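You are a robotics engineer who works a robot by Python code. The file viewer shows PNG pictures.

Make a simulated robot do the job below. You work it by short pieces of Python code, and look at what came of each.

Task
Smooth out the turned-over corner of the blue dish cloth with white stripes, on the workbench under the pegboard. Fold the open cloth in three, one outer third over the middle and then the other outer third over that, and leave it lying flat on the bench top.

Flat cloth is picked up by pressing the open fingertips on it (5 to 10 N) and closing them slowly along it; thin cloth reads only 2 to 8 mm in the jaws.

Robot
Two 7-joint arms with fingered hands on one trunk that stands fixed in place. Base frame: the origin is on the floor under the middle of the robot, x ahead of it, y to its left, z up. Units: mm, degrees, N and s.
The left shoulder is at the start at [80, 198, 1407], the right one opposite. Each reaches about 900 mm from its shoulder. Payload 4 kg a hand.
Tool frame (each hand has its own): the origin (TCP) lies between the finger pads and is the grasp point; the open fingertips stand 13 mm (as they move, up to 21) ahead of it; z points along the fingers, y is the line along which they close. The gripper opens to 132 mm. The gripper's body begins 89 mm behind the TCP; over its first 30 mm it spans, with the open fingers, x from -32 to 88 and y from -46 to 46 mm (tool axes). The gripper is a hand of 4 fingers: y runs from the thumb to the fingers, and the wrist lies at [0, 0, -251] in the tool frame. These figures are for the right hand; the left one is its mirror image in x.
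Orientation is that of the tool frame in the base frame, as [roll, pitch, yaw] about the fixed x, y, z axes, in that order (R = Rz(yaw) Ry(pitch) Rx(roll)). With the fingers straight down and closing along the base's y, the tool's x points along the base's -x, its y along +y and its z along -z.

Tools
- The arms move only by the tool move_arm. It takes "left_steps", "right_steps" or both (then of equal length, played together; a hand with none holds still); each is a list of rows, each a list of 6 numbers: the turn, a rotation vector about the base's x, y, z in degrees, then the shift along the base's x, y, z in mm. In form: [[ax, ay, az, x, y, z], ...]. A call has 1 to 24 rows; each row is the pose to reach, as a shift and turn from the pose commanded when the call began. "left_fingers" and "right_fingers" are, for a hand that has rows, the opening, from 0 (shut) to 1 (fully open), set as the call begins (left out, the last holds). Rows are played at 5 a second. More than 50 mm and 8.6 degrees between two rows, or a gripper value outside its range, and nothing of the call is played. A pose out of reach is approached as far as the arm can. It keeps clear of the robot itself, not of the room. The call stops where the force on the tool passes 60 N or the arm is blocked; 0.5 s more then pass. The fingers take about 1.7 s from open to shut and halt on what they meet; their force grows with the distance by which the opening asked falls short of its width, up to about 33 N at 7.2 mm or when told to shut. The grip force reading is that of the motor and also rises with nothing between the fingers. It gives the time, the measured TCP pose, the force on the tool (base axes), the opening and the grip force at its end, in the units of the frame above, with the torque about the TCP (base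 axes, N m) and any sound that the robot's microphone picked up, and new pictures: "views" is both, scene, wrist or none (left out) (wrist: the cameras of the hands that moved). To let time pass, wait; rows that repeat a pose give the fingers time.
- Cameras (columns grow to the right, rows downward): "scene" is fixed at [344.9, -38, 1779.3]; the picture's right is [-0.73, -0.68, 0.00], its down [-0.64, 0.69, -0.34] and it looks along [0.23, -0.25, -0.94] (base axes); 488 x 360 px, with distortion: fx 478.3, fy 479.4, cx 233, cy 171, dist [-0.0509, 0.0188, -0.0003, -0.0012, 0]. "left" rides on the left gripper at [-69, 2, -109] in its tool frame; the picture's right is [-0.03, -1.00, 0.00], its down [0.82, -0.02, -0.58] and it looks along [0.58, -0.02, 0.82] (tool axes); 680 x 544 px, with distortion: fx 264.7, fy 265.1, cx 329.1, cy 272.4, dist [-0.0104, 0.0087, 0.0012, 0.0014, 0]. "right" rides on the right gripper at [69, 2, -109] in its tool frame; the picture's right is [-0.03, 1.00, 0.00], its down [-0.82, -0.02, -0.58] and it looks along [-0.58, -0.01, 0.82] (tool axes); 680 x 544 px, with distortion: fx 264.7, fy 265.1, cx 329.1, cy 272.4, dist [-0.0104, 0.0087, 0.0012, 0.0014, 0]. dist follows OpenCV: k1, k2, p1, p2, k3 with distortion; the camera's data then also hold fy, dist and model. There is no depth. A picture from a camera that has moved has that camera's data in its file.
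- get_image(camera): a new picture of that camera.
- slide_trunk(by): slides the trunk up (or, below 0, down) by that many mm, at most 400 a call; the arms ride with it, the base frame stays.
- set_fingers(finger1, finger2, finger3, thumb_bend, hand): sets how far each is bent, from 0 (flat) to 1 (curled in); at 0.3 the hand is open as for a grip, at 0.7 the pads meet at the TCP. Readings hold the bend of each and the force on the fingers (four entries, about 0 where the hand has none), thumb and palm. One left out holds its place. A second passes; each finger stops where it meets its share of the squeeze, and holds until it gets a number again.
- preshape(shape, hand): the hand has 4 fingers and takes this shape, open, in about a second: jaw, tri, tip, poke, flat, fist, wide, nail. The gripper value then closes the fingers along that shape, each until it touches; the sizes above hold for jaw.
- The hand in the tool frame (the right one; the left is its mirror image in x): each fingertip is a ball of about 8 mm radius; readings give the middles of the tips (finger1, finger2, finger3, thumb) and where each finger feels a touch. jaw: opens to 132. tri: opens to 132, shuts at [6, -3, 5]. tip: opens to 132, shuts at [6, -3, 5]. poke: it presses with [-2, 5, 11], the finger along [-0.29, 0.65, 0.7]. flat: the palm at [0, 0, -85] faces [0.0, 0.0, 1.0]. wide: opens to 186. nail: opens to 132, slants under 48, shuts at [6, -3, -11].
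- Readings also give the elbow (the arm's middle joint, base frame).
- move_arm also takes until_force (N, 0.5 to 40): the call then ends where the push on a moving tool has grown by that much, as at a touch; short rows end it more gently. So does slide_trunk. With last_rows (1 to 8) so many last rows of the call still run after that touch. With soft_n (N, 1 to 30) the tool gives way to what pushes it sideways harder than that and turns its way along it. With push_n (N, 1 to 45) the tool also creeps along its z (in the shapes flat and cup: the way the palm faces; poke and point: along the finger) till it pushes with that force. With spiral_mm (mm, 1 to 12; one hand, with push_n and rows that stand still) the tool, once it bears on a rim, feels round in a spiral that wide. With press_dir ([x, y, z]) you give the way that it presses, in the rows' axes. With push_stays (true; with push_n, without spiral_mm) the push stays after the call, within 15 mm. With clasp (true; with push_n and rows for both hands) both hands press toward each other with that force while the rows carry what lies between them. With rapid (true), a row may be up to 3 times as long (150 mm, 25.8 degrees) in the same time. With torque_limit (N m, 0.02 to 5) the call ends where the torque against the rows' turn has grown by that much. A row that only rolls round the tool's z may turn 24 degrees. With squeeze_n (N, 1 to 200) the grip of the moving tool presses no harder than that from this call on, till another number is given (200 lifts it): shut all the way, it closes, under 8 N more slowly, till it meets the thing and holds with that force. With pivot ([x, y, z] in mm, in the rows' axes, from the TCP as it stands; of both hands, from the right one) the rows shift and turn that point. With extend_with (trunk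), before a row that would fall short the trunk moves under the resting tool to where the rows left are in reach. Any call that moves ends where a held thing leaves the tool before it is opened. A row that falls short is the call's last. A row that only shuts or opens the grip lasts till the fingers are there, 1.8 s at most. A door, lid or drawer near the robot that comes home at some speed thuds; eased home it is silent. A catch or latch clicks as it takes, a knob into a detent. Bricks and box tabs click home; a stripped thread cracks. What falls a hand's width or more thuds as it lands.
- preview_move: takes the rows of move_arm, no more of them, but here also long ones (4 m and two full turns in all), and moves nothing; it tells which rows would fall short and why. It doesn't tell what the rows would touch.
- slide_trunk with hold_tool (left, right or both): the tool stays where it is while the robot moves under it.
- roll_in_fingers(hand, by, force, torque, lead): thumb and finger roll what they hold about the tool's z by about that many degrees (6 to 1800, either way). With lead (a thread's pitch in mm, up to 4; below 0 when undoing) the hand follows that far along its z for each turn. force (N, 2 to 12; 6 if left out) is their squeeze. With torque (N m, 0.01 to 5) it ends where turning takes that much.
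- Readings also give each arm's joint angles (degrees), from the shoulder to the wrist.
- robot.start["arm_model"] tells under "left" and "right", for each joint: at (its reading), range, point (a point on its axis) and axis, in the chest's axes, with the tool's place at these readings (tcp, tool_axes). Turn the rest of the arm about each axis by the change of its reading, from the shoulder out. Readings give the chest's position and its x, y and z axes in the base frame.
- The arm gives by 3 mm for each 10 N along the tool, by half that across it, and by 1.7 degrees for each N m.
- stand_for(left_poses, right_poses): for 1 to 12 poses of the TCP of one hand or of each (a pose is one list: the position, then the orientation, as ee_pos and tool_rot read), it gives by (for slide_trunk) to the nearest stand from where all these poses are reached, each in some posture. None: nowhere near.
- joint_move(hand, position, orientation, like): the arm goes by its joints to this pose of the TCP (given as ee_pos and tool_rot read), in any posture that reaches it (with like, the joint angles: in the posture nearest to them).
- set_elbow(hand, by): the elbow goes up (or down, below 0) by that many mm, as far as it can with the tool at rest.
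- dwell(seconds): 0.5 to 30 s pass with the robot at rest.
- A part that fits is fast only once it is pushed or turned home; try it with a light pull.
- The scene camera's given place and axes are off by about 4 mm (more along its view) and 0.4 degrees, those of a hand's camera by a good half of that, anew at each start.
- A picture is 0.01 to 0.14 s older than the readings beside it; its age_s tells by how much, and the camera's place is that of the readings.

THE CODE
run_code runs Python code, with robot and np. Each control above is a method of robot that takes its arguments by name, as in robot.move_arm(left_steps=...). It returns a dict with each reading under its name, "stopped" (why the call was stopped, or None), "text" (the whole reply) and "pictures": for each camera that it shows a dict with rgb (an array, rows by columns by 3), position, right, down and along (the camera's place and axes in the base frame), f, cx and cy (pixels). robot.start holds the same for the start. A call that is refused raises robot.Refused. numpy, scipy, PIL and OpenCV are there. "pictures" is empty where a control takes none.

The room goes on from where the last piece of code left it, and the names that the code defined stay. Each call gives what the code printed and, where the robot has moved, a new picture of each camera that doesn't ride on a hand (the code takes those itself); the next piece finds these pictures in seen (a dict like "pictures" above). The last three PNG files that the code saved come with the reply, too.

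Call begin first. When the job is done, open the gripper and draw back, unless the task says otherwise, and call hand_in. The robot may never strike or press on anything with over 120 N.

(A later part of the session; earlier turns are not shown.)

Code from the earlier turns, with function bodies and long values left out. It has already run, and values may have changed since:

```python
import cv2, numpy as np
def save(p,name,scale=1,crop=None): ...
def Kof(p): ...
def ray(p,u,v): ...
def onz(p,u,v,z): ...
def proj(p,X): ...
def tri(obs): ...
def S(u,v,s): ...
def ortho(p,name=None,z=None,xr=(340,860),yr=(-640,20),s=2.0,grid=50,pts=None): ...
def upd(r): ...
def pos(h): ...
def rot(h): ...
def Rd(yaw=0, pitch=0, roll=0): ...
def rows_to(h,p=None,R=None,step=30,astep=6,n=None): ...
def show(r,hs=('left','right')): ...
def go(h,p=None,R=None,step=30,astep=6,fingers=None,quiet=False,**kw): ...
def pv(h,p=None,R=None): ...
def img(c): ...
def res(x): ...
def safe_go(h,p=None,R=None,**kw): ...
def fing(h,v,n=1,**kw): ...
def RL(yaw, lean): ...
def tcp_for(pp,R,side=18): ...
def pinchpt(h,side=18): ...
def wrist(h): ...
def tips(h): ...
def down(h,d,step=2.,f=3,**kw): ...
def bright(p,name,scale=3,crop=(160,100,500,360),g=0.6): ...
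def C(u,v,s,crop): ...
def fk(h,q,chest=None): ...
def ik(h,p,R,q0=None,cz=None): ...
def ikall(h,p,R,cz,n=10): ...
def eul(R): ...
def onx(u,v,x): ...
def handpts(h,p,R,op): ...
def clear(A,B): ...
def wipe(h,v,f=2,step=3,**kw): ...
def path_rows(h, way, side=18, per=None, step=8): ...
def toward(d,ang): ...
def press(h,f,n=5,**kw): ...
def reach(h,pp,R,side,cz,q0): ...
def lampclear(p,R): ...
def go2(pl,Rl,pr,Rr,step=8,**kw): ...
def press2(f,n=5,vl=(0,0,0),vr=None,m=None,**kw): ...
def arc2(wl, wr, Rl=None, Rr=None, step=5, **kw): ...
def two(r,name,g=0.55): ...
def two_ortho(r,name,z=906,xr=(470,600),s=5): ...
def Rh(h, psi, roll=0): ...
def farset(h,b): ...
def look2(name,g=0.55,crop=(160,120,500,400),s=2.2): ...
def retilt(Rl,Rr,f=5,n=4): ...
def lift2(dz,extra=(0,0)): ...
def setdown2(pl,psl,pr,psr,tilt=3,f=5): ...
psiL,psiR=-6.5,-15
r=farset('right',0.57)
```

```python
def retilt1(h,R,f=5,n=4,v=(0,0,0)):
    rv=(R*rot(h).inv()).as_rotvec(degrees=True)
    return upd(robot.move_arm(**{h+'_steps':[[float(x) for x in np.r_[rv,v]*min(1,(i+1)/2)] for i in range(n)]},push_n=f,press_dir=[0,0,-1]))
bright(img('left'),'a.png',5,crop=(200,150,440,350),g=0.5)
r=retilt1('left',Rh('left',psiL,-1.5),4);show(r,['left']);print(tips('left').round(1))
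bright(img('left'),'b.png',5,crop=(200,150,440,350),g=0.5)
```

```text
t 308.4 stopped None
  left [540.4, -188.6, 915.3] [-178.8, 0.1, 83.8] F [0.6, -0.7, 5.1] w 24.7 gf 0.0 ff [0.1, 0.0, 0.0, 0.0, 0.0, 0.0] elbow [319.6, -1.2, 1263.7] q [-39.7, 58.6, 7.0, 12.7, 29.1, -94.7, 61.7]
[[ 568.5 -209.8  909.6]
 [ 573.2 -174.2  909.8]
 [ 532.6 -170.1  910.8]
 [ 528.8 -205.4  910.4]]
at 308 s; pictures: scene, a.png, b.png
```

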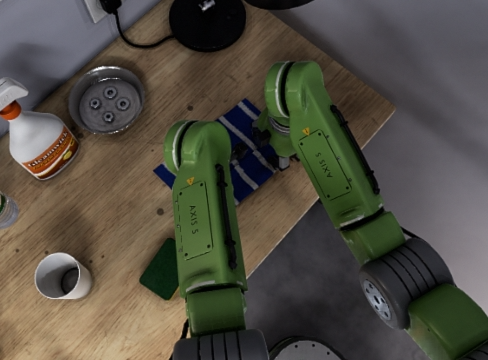

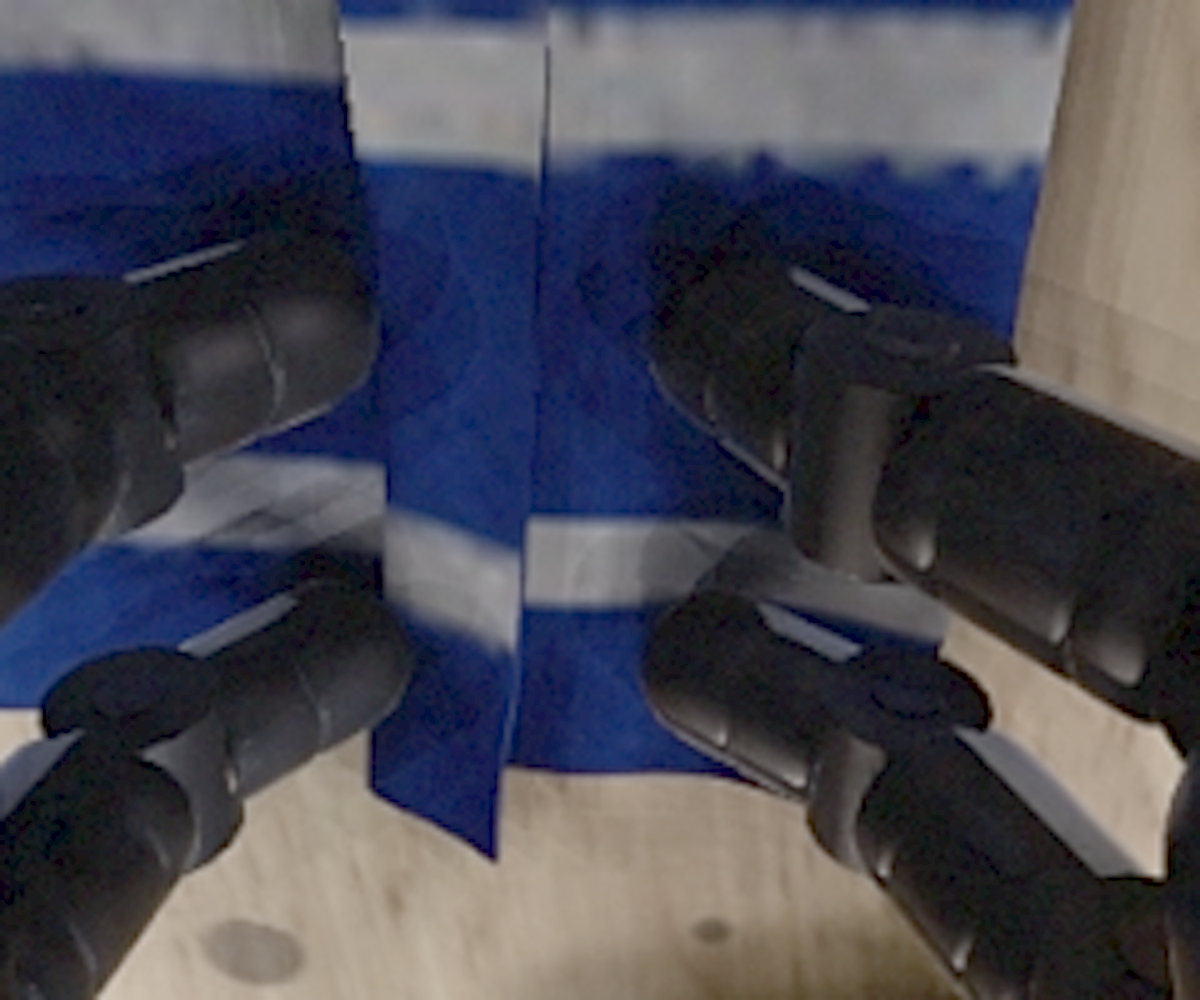

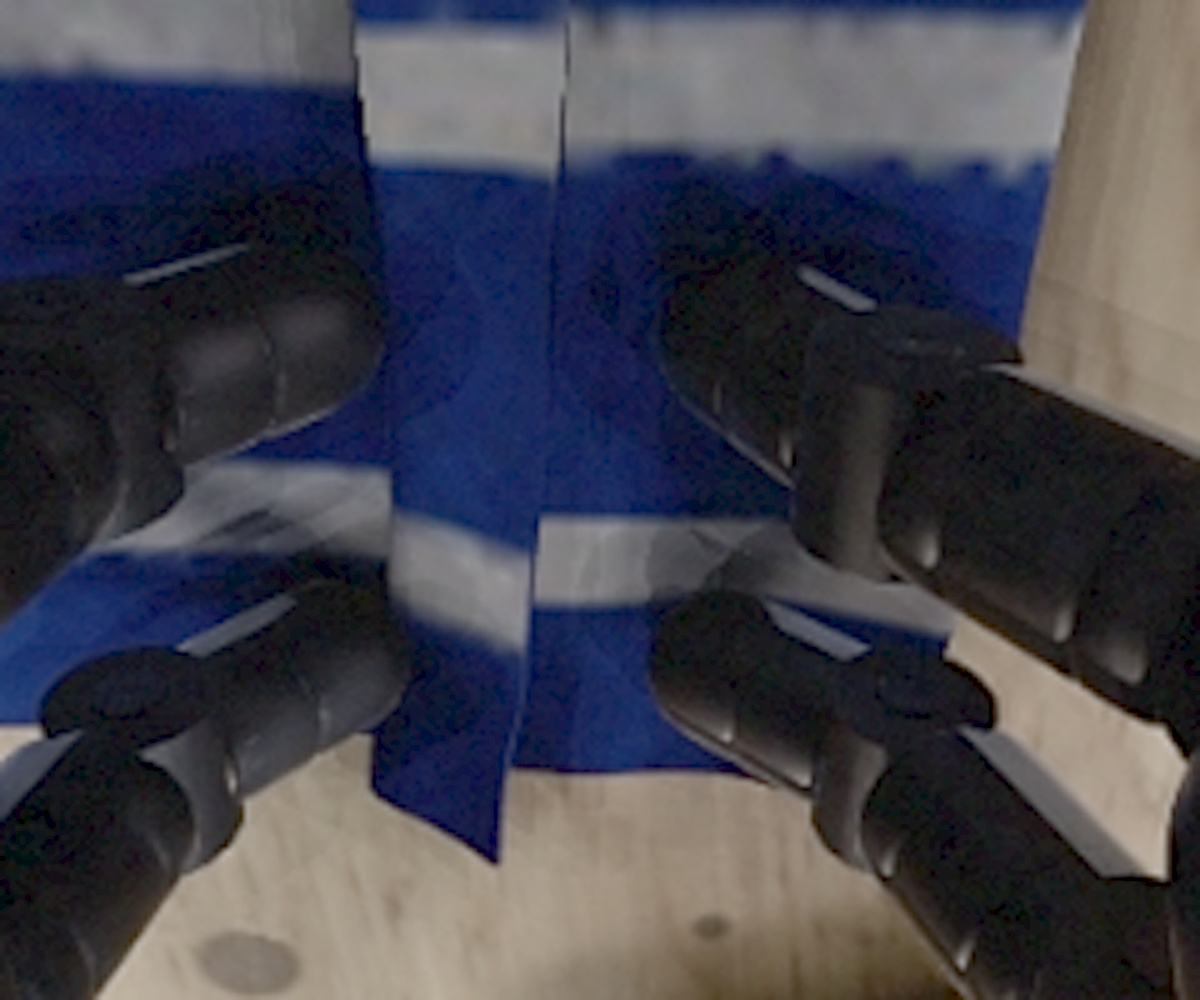

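```python
NEAR={'right':('finger1','finger2'),'left':('finger3','thumb_bend')}
def nearset(h,b): return upd(robot.set_fingers(hand=h,**{k:float(b) for k in NEAR[h]}))
r=nearset('left',0.75);show(r,['left']);print(tips('left').round(1),r['left_bend'])
bright(img('left'),'a.png',5,crop=(200,150,440,350),g=0.5)
```

```text
t 309.3 stopped None
  left [540.5, -188.6, 915.2] [-178.9, 0.1, 83.8] F [-0.7, 1.1, 5.8] w 14.3 gf 0.1 ff [0.1, 0.0, 0.1, 0.0, 0.1, 0.1] elbow [319.6, -1.2, 1263.7] q [-39.7, 58.4, 7.2, 12.7, 29.1, -94.7, 61.8]
[[ 568.6 -209.8  909.6]
 [ 573.4 -174.2  909.8]
 [ 542.5 -170.3  916.2]
 [ 539.9 -206.6  915.3]] [0.57, 0.56, 0.75, 0.75]
at 309 s; pictures: scene, a.png
```

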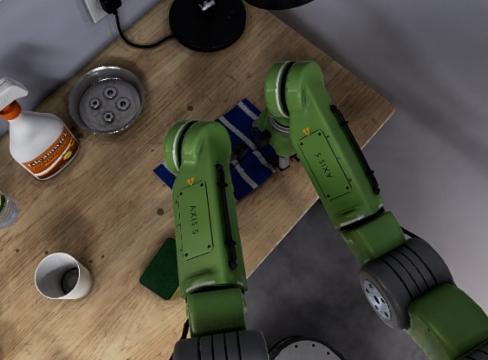

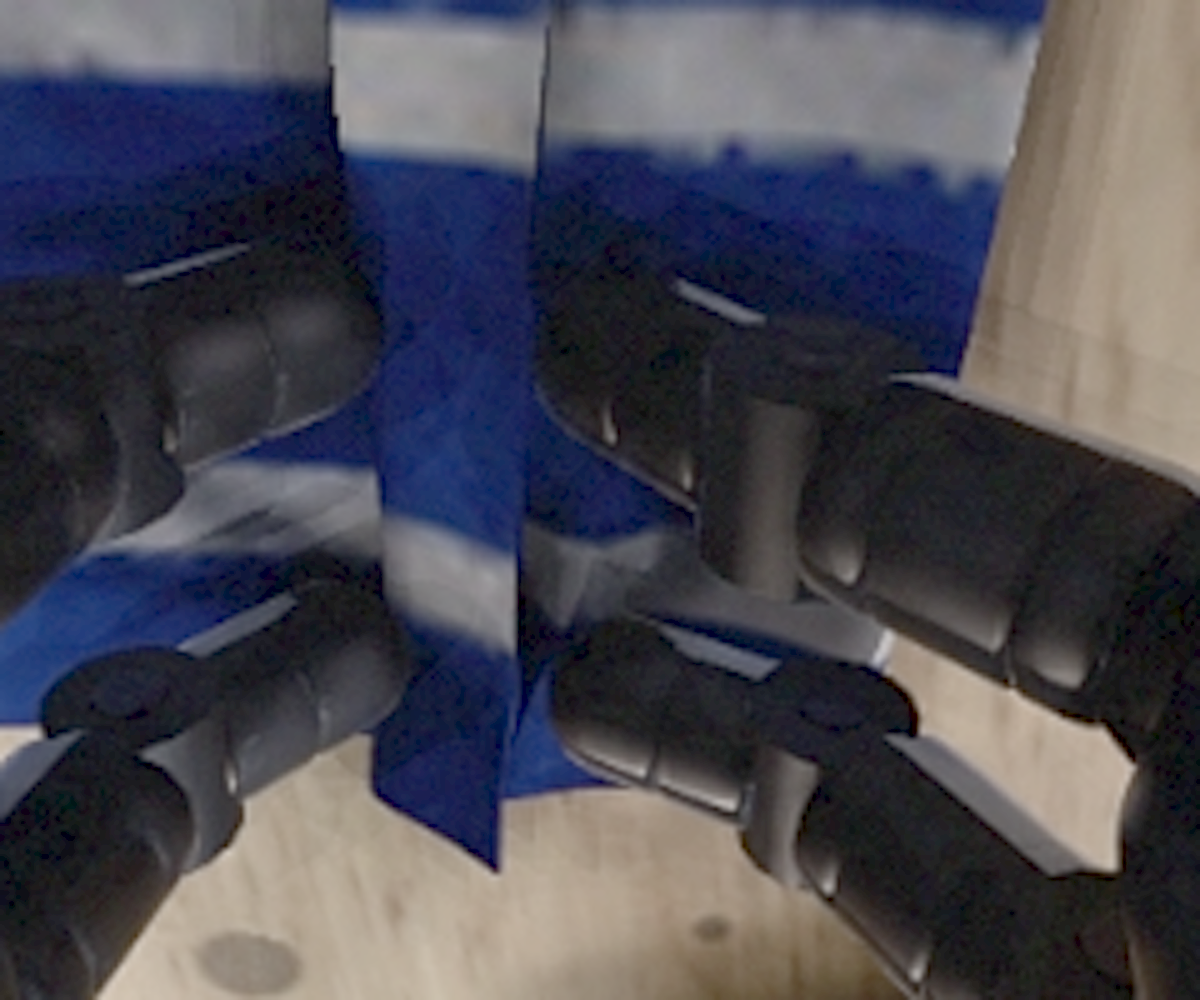

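```python
r=nearset('left',0.69)
r=lift2(26,(-6,0));show(r)
r=upd(robot.slide_trunk(by=-50,hold_tool='both'));print(r['chest position'],r['stopped'])
r=safe_go('right',[430,-450,1000],RL(80,5),fingers=0.5)
r=safe_go('left',[550,-205,1000],RL(-92,35),fingers=1.0,views='wrist')
J1=r['pictures']['left'];ortho(J1,'a.png',z=904,xr=(460,690),yr=(-430,-110),s=4,grid=20)
```

```text
lift: stopped in row 3 (left hand): the held thing left the tool; the commanded pose is now the measured one
lift: stopped in row 3 (right hand): the held thing left the tool; the commanded pose is now the measured one
t 313.5 stopped None
  left [534.2, -189.0, 941.9] [-178.9, 0.0, 83.6] F [0.3, -0.2, 0.4] w 25.6 gf 0.1 ff [0.0, 0.0, 0.0, 0.0, 0.0, 0.1] elbow [304.1, 5.6, 1250.6] q [-40.1, 48.4, 20.0, 18.2, 34.0, -105.5, 67.1]
  right [508.9, -352.6, 942.1] [-178.6, -0.1, -105.4] F [-0.2, -0.8, -0.9] w 24.8 gf 0.1 ff [0.1, 0.1, 0.0, 0.0, 0.0, 0.0] elbow [214.9, -247.7, 1130.5] q [19.7, -0.5, 47.0, 61.8, 129.1, 135.9, -55.4]
[3.7, -2.9, 1365.1] None
t 318.0 stopped None
  right [430.0, -448.5, 1001.1] [-180.0, 5.2, -100.1] F [0.8, -0.3, -0.4] w 65.2 gf 0.0 ff [0.0, 0.1, 0.1, 0.0, 0.0, 0.0] elbow [190.4, -284.1, 1171.4] q [38.3, -9.1, 73.2, 47.8, 121.9, 151.4, -89.2]
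t 319.7 stopped None
  left [549.0, -203.4, 1000.2] [-179.9, 35.0, 88.1] F [-0.2, -0.6, 0.0] w 130.1 gf 0.2 ff [0.0, 0.0, 0.0, 0.0, 0.0, 0.1] elbow [281.7, 86.1, 1166.4] q [-28.5, 25.8, 30.2, 49.0, 64.6, -106.5, 64.0]
at 320 s; pictures: scene, a.png
```

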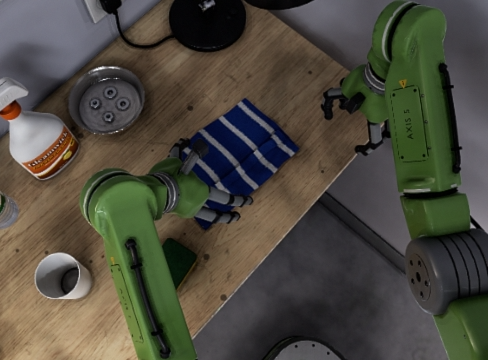

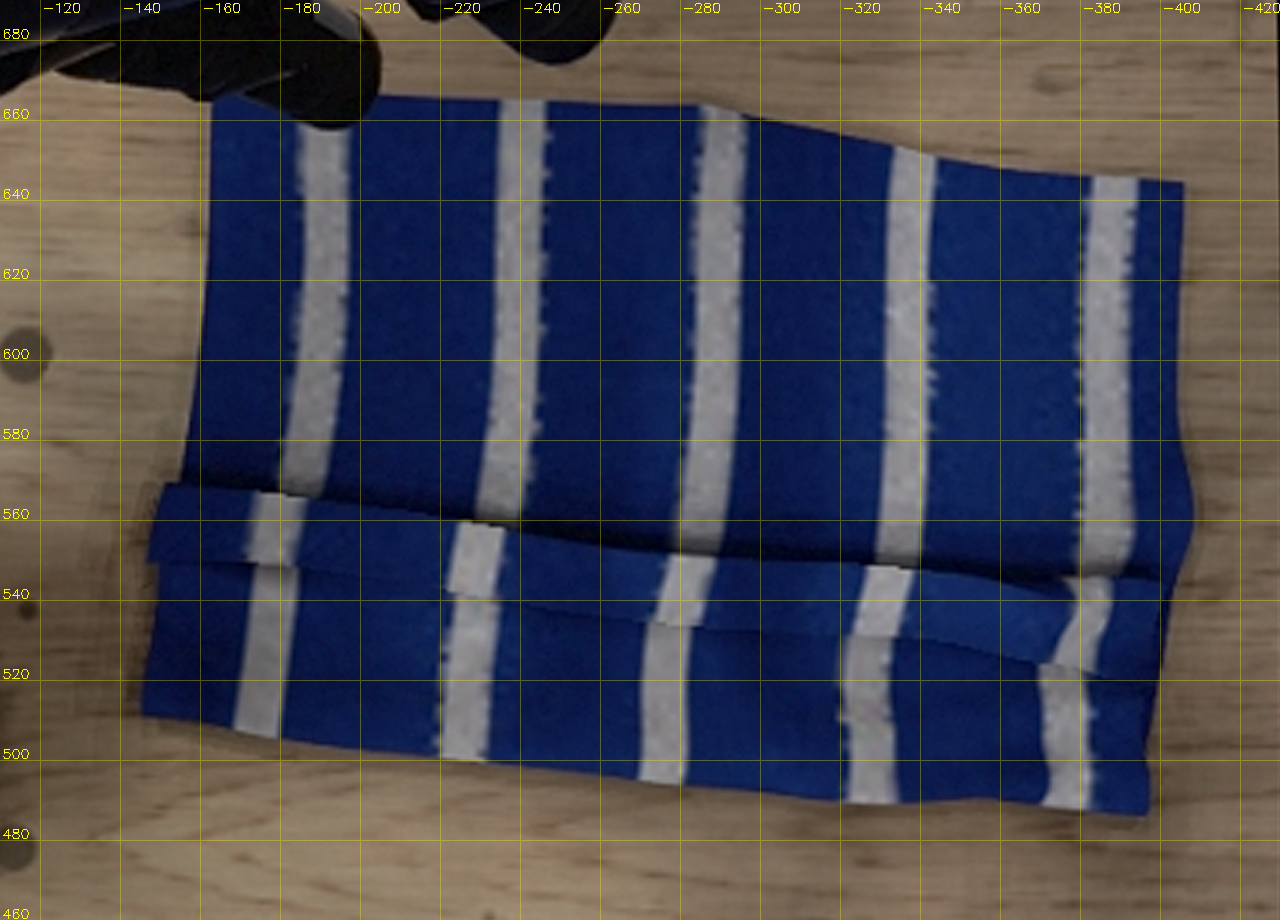

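```python
def Rh2(h,psi,roll,lean):
    u=np.array([np.cos(np.radians(psi)),np.sin(np.radians(psi))])
    return toward(-u,roll)*RL((-90 if h=='left' else 90)+psi,lean)
R=Rh2('left',-7,-3,15)
r=safe_go('left',tcp_for([553.5,-159,945],R),R,fingers=0.17)
r=fing('left',0.17,n=4)
r=go('left',tcp_for([553.5,-159,925],R),R,step=5,views='wrist');print(tips('left').round(1))
ortho(r['pictures']['left'],'a.png',z=908,xr=(510,600),yr=(-220,-120),s=8,grid=10,pts=tips('left'))
```

```text
t 320.9 stopped None
  left [551.9, -176.4, 956.5] [-176.8, 14.9, 83.9] F [0.2, 0.1, 0.3] w 73.7 gf 0.0 ff [0.0, 0.1, 0.0, 0.0, 0.1, 0.0] elbow [311.9, 53.4, 1201.2] q [-32.3, 39.8, 21.7, 34.6, 51.6, -112.6, 63.7]
t 323.7 stopped None
  left [552.3, -174.5, 933.1] [-177.2, 14.9, 83.8] F [-0.8, 0.2, 0.5] w 23.2 gf 0.2 ff [0.1, 0.0, 0.1, 0.1, 0.0, 0.1] elbow [308.0, 54.2, 1195.0] q [-32.1, 40.0, 18.9, 34.3, 49.4, -108.2, 60.4]
[[ 568.6 -195.8  931.7]
 [ 572.8 -160.4  923.3]
 [ 534.8 -156.   923.9]
 [ 531.  -190.3  933.2]]
at 324 s; pictures: scene, a.png
```

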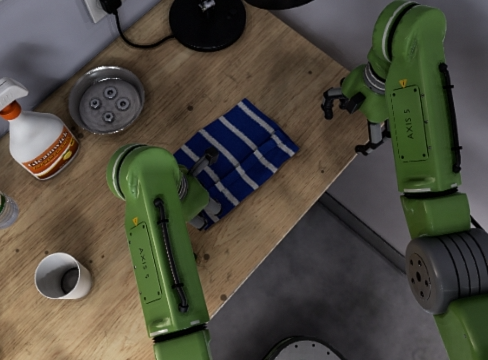

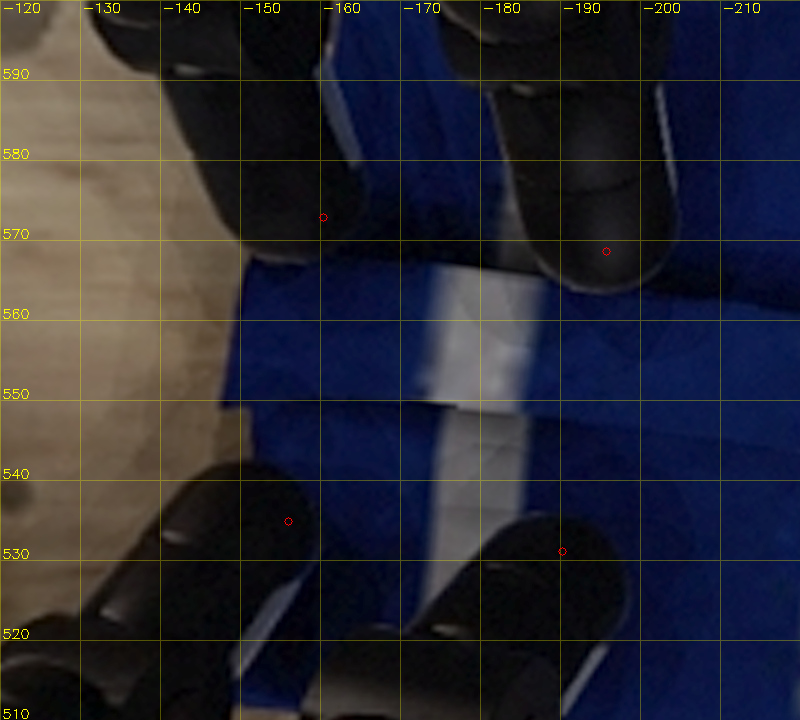

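```python
r=go('left',pos('left')+[-1.5,-3,-2],R)
r=down('left',14,1,1.5)
r=press('left',2.5,4,views='wrist');show(r,['left']);print(tips('left').round(1))
bright(r['pictures']['left'],'a.png',5,crop=(200,170,440,370),g=0.5)
```

```text
t 324.3 stopped None
  left [551.8, -176.8, 931.2] [-176.7, 15.5, 83.3] F [0.1, -0.4, -0.3] w 23.2 gf 0.1 ff [0.0, 0.1, 0.1, 0.0, 0.0, 0.1] elbow [308.9, 49.2, 1197.2] q [-32.3, 40.9, 18.1, 33.5, 49.6, -107.6, 59.7]
t 328.7 stopped None
  left [551.7, -178.6, 920.7] [-177.0, 15.4, 83.2] F [-1.8, -0.7, 2.5] w 22.9 gf 0.2 ff [0.1, 0.8, 0.0, 0.0, 0.0, 0.0] elbow [313.5, 49.7, 1198.0] q [-32.3, 42.2, 15.8, 32.5, 48.2, -104.8, 57.8]
[[ 567.8 -200.1  919.4]
 [ 572.3 -164.8  910.7]
 [ 534.4 -160.   911.4]
 [ 530.2 -194.1  921. ]]
at 329 s; pictures: scene, a.png
```

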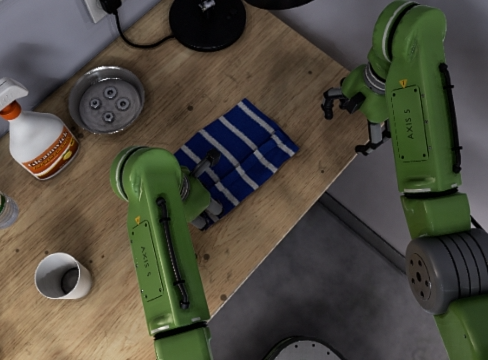

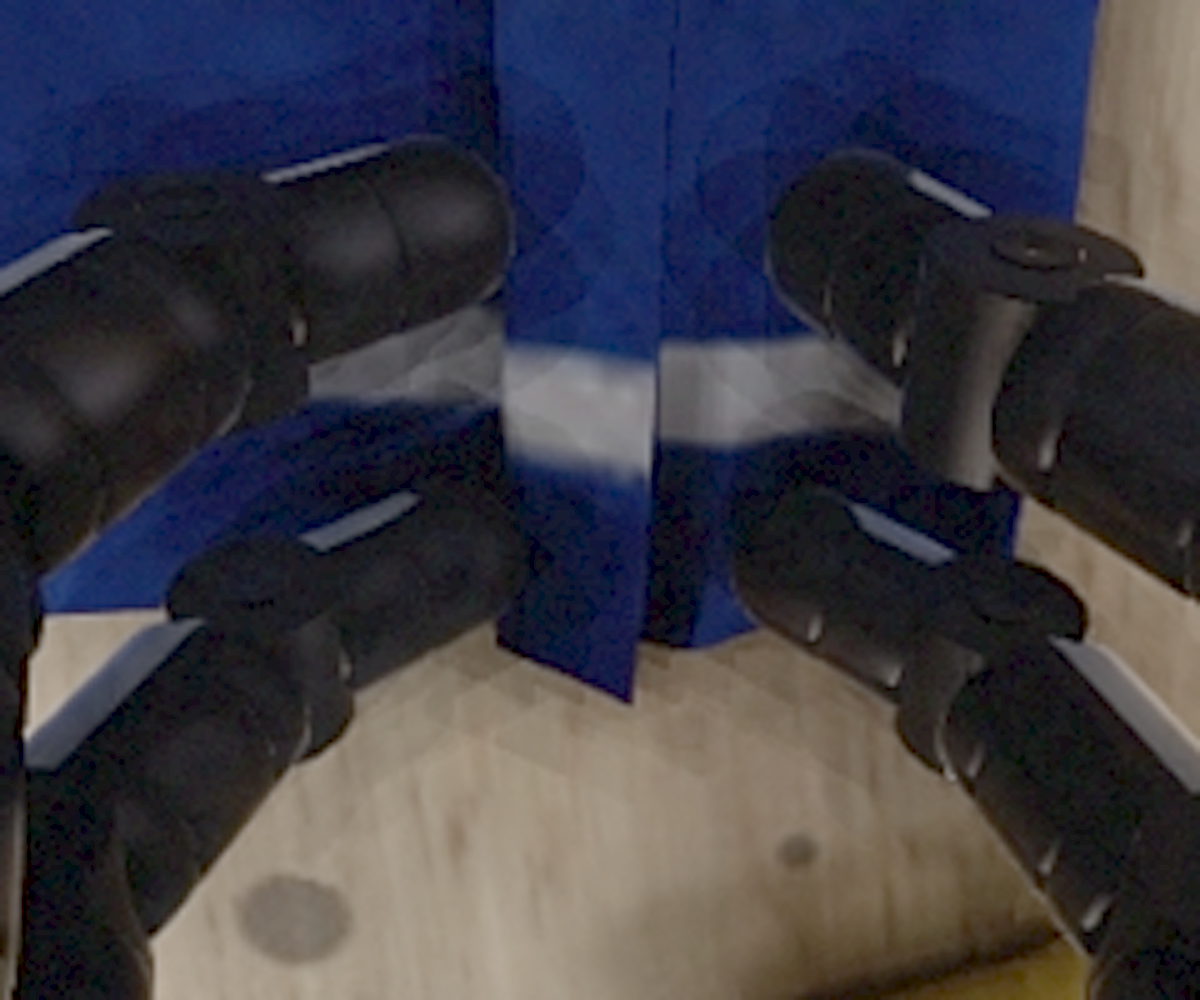

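```python
r=retilt1('left',Rh2('left',-7,-4.5,15),2.5)
r=press('left',2.5,5,left_fingers=0.11,views='wrist');show(r,['left']);print(tips('left').round(1))
bright(r['pictures']['left'],'a.png',5,crop=(200,170,440,370),g=0.5)
r=press('left',2.5,5,left_fingers=0.06,views='wrist');show(r,['left']);print(tips('left').round(1))
bright(r['pictures']['left'],'b.png',5,crop=(200,170,440,370),g=0.5)
```

```text
t 331.4 stopped stopped in row 3 (left hand): the held thing left the tool; the commanded pose is now the measured one
  left [551.1, -178.4, 920.5] [-175.3, 15.0, 84.5] F [-1.2, 0.4, 0.8] w 15.8 gf 0.0 ff [0.1, 0.2, 0.0, 0.0, 0.0, 0.0] elbow [317.3, 49.8, 1203.6] q [-32.2, 44.5, 14.4, 30.2, 48.5, -104.7, 58.4]
[[ 564.8 -198.8  918.7]
 [ 567.1 -163.5  910. ]
 [ 536.2 -160.6  912.4]
 [ 532.9 -194.5  921.4]]
t 333.7 stopped None
  left [552.1, -179.2, 919.2] [-175.3, 14.9, 84.5] F [-0.6, 0.0, 3.3] w 4.8 gf 0.1 ff [0.0, 0.8, 0.0, 0.0, 0.1, 0.1] elbow [318.0, 46.8, 1208.8] q [-32.2, 45.1, 13.8, 29.8, 48.2, -104.1, 58.1]
[[ 558.1 -199.1  919.5]
 [ 561.  -163.7  910.2]
 [ 544.  -162.2  911.9]
 [ 538.9 -197.9  920.2]]
at 334 s; pictures: scene, a.png, b.png
```

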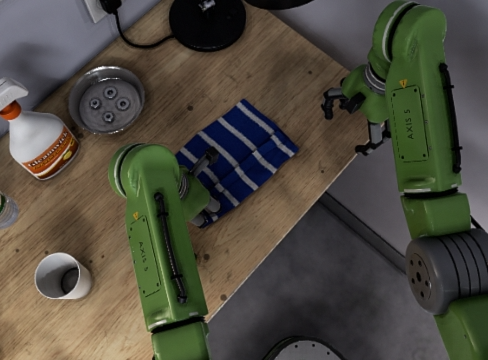

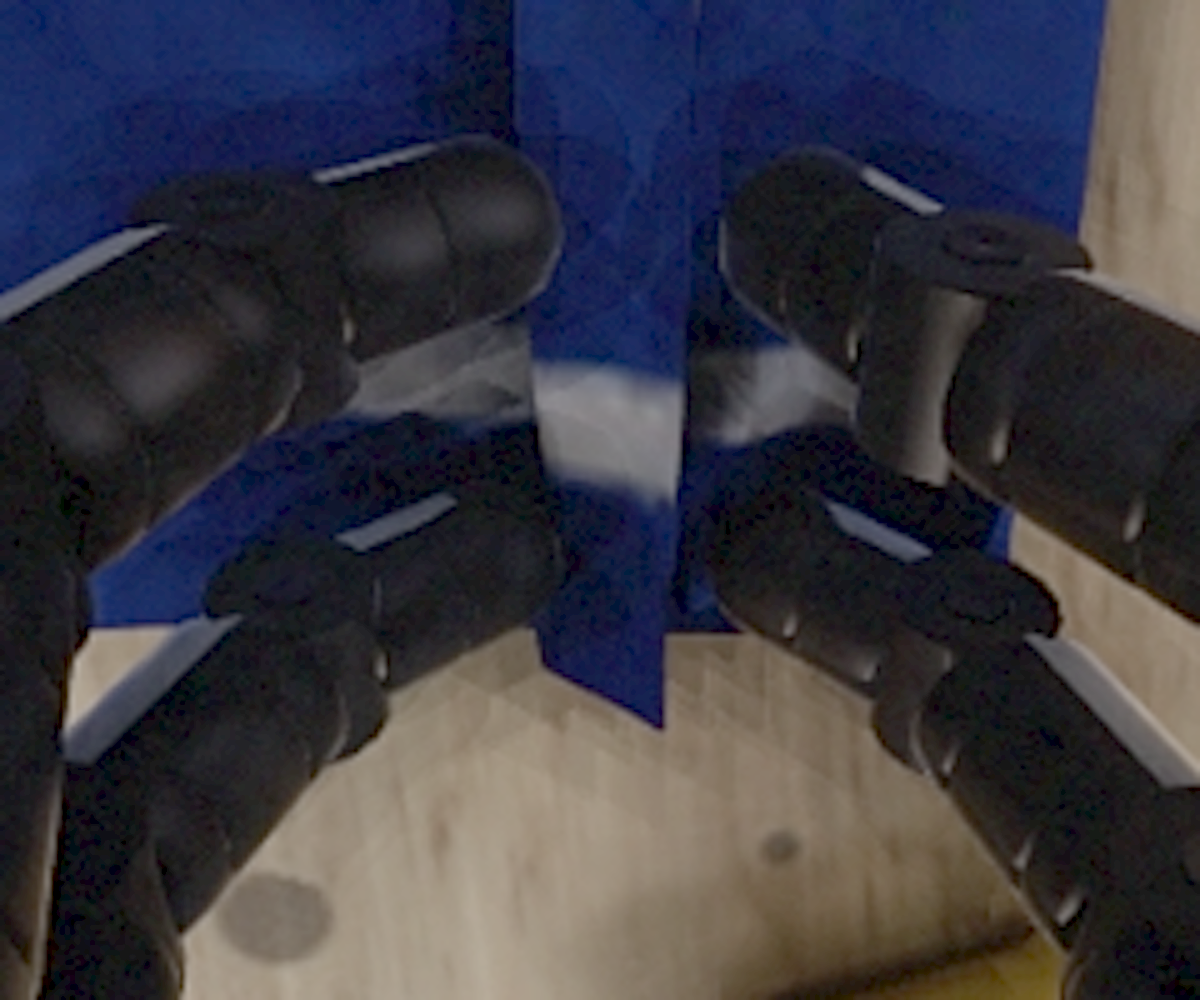

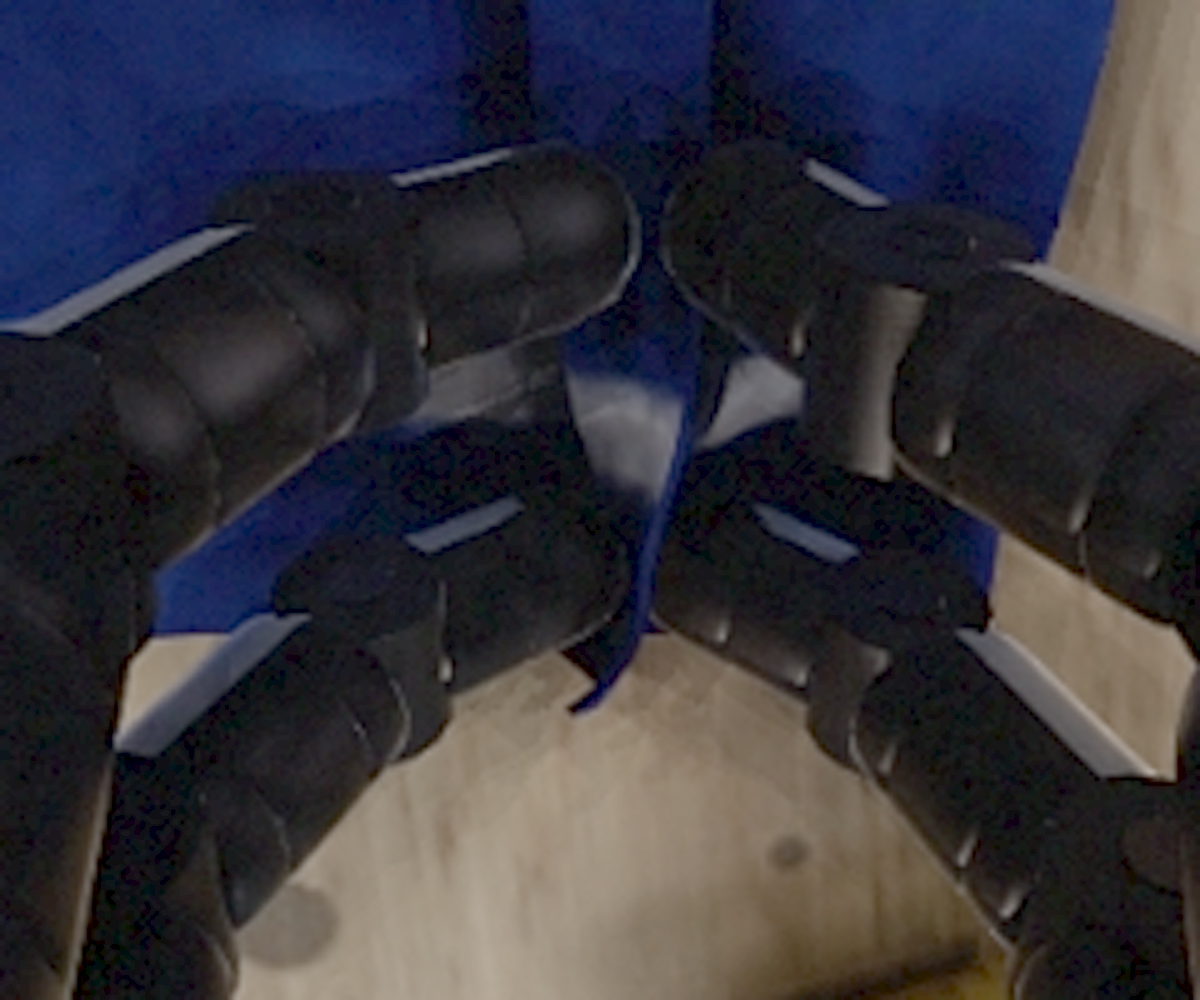

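```python
def mv(h,p=None,R=None,step=3,**kw):
    p=pos(h) if p is None else np.array(p,float)
    for k in range(3):
        r=go(h,p,R,step=step,quiet=True,**kw)
        if not (r['stopped'] and 'held thing' in r['stopped']): break
    if r['stopped']: print('stopped:',r['stopped'])
    return r
R=Rh2('left',-7,4,15)
r=mv('left',tcp_for(pinchpt('left')+[0,0,2.5],R),R);print(tips('left').round(1))
r=farset('left',0.42);print(tips('left').round(1))
bright(img('left'),'a.png',4,crop=(160,120,460,370),g=0.5)
T=tips('left')
r=mv('left',pos('left')+[12,-1.5,912.8-T[2,2]],R,step=2,views='wrist');print(tips('left').round(1))
bright(r['pictures']['left'],'b.png',4,crop=(160,120,460,370),g=0.5)
r=mv('left',pos('left')+[12,-1.5,0],R,step=2,views='wrist');print(tips('left').round(1))
bright(r['pictures']['left'],'c.png',4,crop=(160,120,460,370),g=0.5)
```

```text
[[ 555.1 -197.7  922.4]
 [ 561.4 -163.2  911.6]
 [ 543.3 -160.6  910.9]
 [ 536.  -196.3  920.3]]
[[ 597.1 -202.8  923.2]
 [ 602.3 -168.5  913.6]
 [ 543.4 -160.6  911.1]
 [ 536.1 -196.3  920.5]]
[[ 611.9 -203.4  927. ]
 [ 615.3 -169.3  917.1]
 [ 554.2 -161.5  913.9]
 [ 547.1 -197.2  923.4]]
[[ 625.  -207.3  926.8]
 [ 628.6 -173.3  916.9]
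 [ 567.7 -164.9  913.7]
 [ 560.3 -200.6  923.2]]
at 340 s; pictures: scene, a.png, b.png, c.png
```

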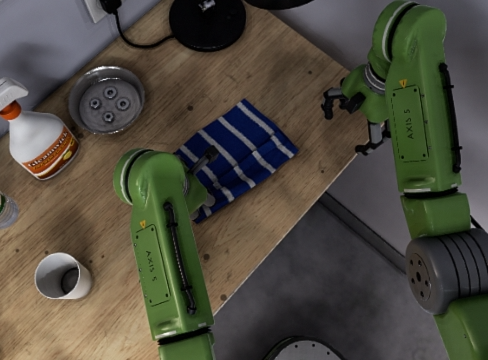

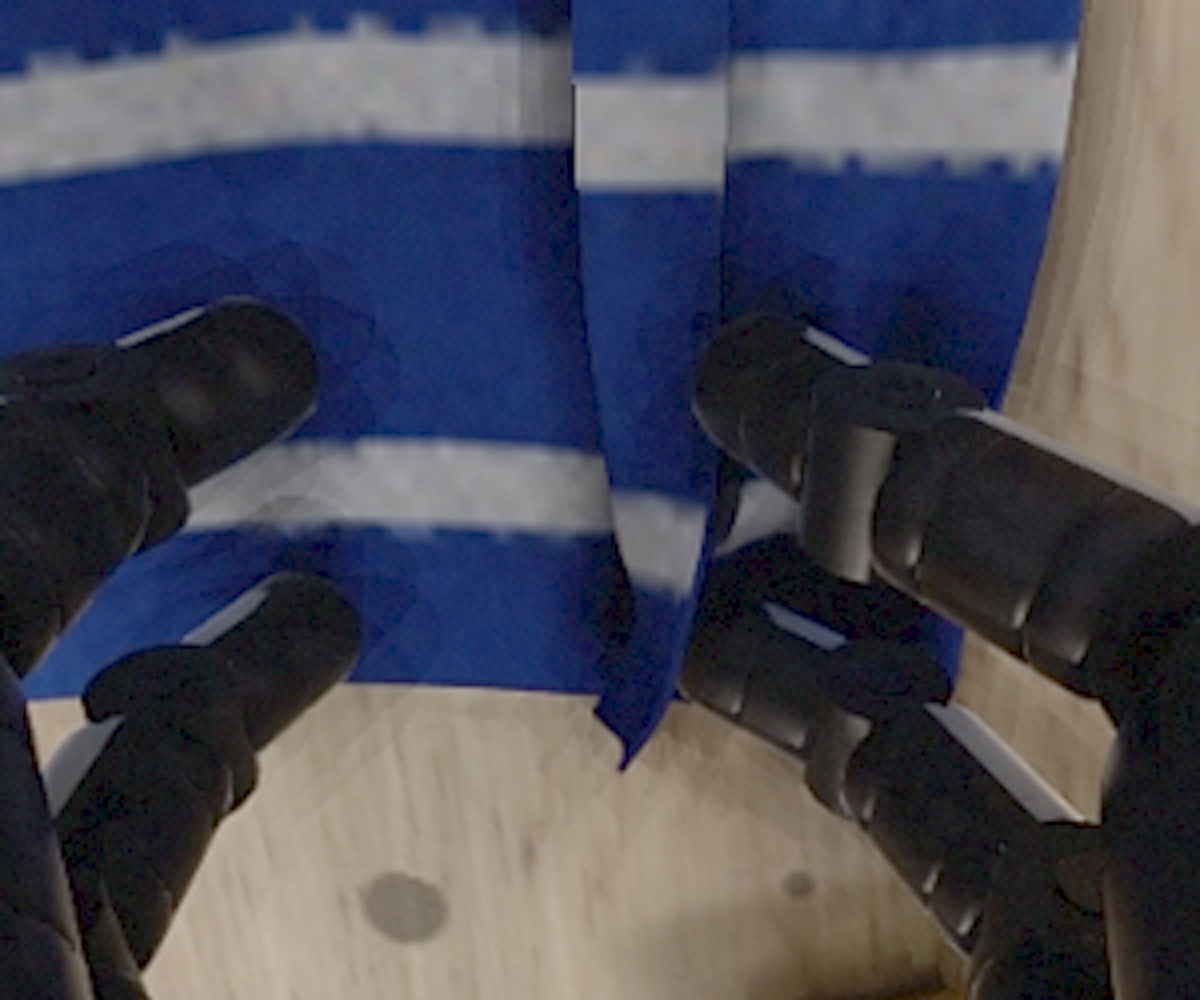

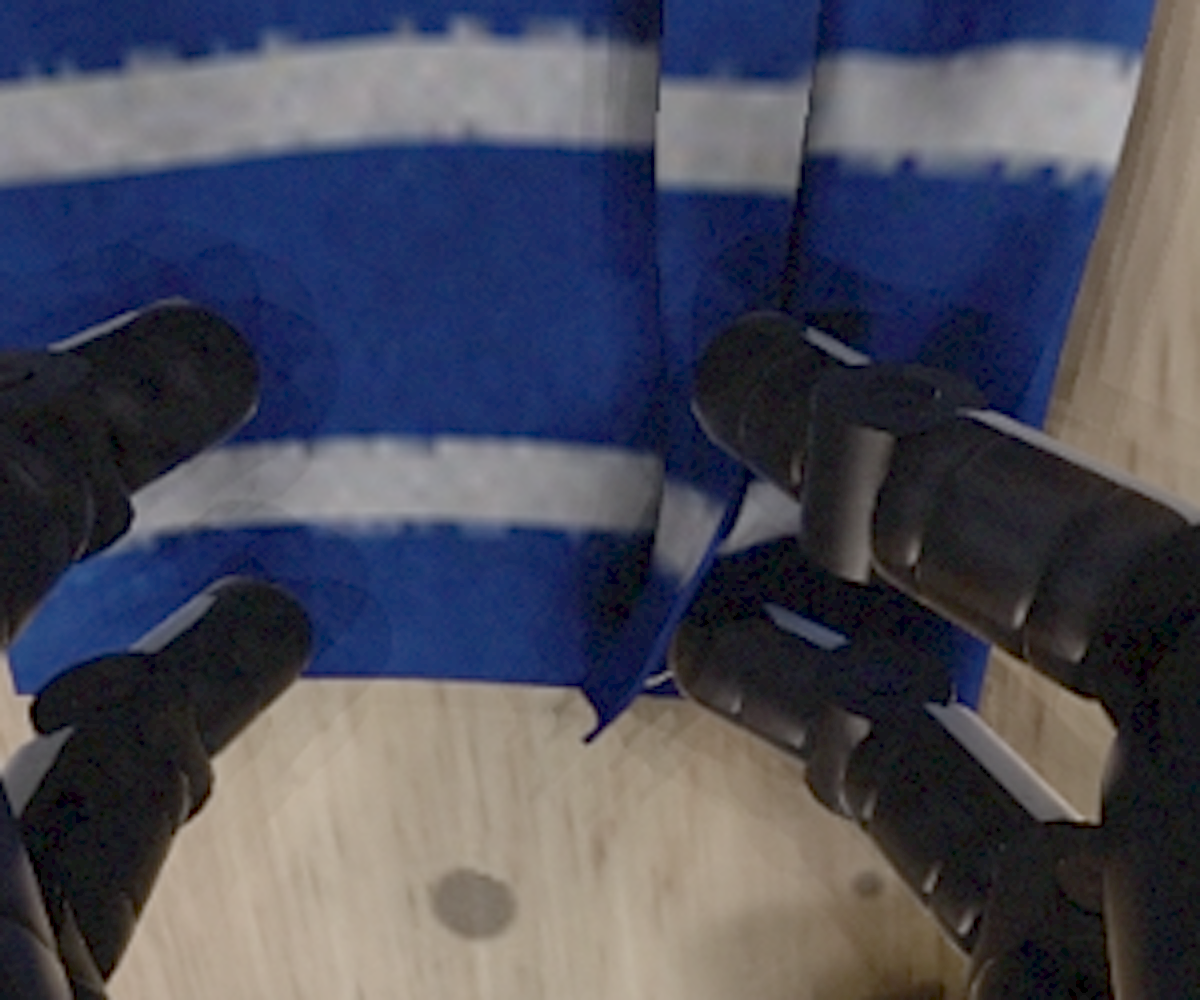

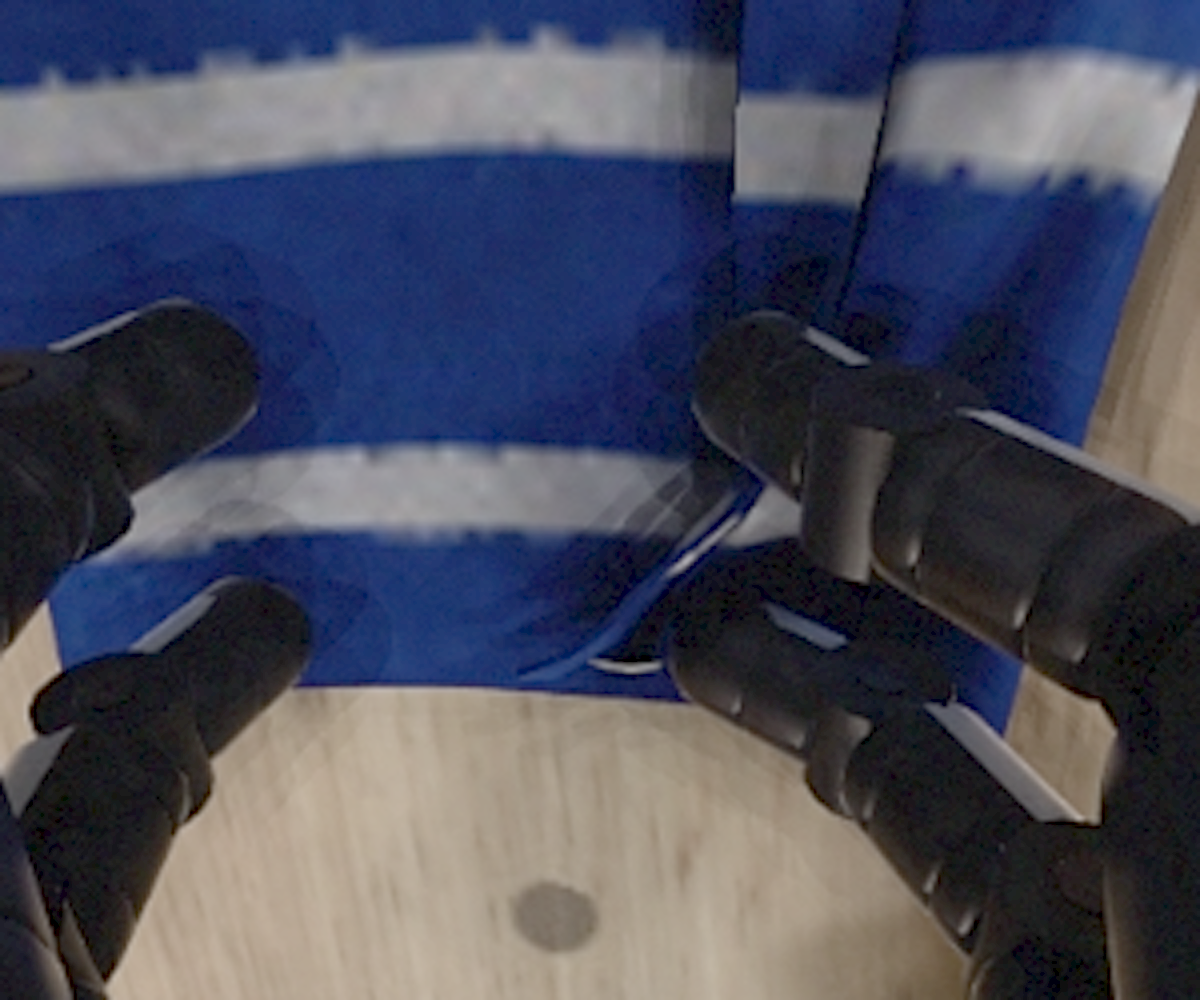

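```python
r=mv('left',pos('left')+[-8,1,-1.5],R,step=2)
r=mv('left',pos('left')+[-12,2,-0.5],R,step=2,views='wrist');print(tips('left').round(1))
bright(r['pictures']['left'],'a.png',4,crop=(160,120,460,370),g=0.5)
r=mv('left',pos('left')+[-4,0,30],R,step=5)
r=safe_go('left',[550,-205,1000],RL(-92,35),fingers=1.0,views='wrist')
J1=r['pictures']['left'];ortho(J1,'b.png',z=904,xr=(460,690),yr=(-430,-110),s=4,grid=20)
```

```text
[[ 604.7 -203.8  924.9]
 [ 608.1 -169.7  915. ]
 [ 547.  -161.9  911.8]
 [ 539.9 -197.6  921.3]]
t 348.4 stopped None
  left [548.7, -205.4, 999.4] [-179.9, 35.0, 87.6] F [0.7, -0.9, -0.2] w 131.6 gf 0.1 ff [0.0, 0.1, 0.0, 0.1, 0.0, 0.1] elbow [284.0, 84.5, 1170.9] q [-28.5, 25.2, 32.4, 46.2, 64.3, -105.3, 62.4]
at 348 s; pictures: scene, a.png, b.png
```

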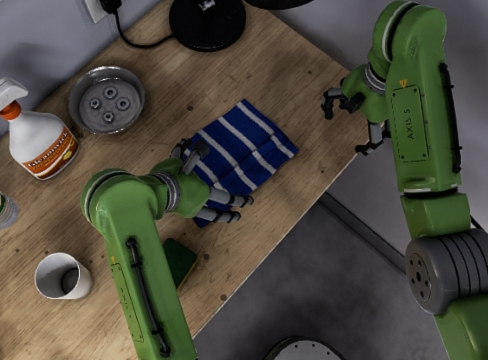

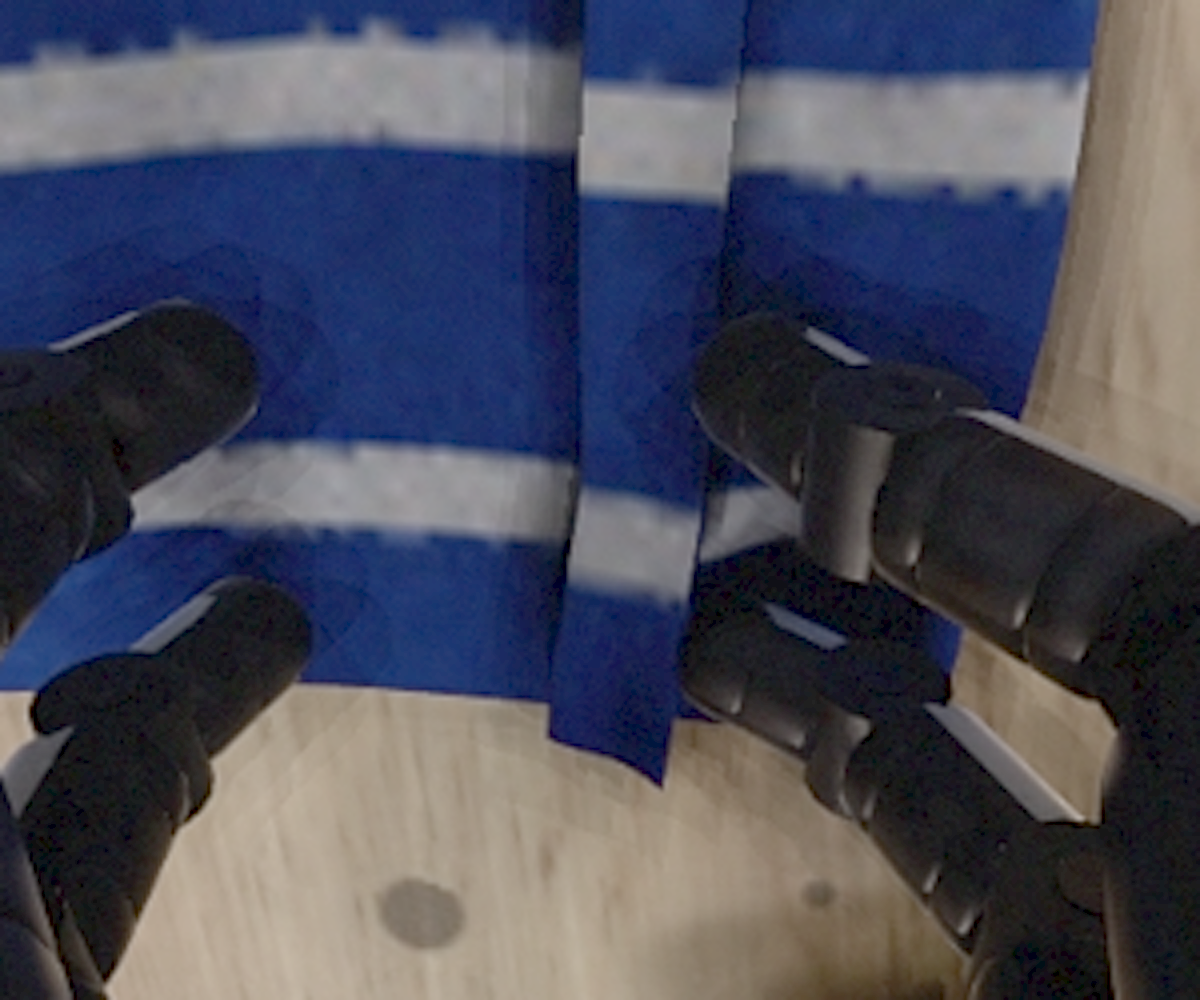

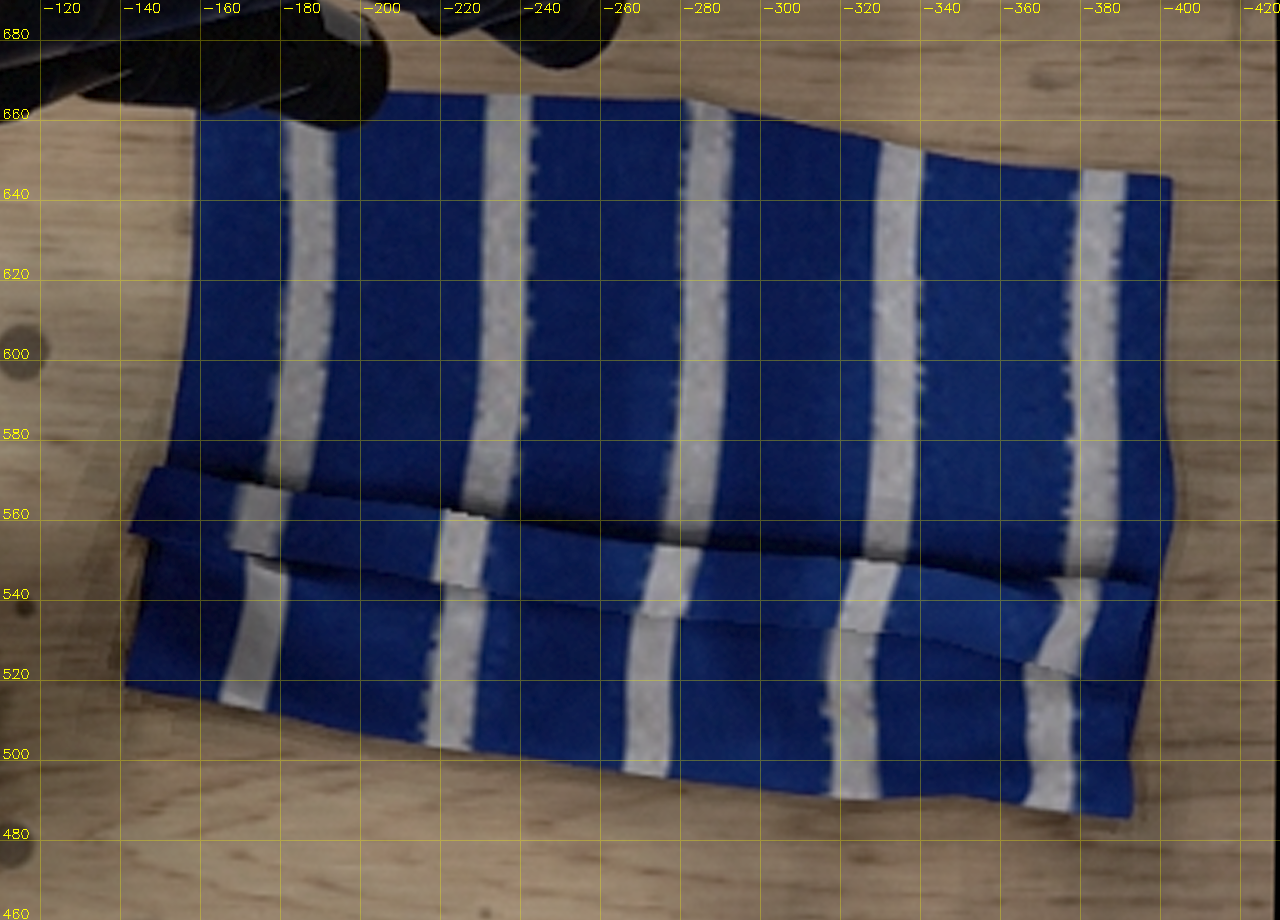

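```python
psiR=-8
RR=Rh2('right',psiR,-3,-15)
p=tcp_for([528,-383,940],RR,-18);print(lampclear(p,RR))
r=safe_go('right',tcp_for([500,-390,965],RR,-18),RR,fingers=0.2)
r=fing('right',0.2,n=3)
r=mv('right',tcp_for([528,-383,928],RR,-18),RR,step=8,views='wrist');print(tips('right').round(1),lampclear(pos('right'),rot('right')))
ortho(r['pictures']['right'],'a.png',z=908,xr=(480,580),yr=(-420,-320),s=8,grid=10,pts=tips('right'))
bright(r['pictures']['right'],'b.png',4,crop=(180,150,480,380),g=0.5)
```

```text
31
t 349.7 stopped None
  right [498.7, -406.3, 975.1] [176.9, -15.2, -97.0] F [-0.2, 0.0, -0.4] w 22.0 gf 0.1 ff [0.0, 0.0, 0.0, 0.0, 0.0, 0.0] elbow [233.4, -248.3, 1158.0] q [18.3, -1.1, 59.8, 50.0, 111.1, 138.0, -68.5]
[[ 504.7 -413.4  938.4]
 [ 509.7 -380.   928.9]
 [ 550.5 -385.6  927.1]
 [ 546.2 -419.9  937. ]] 38
at 352 s; pictures: scene, a.png, b.png
```

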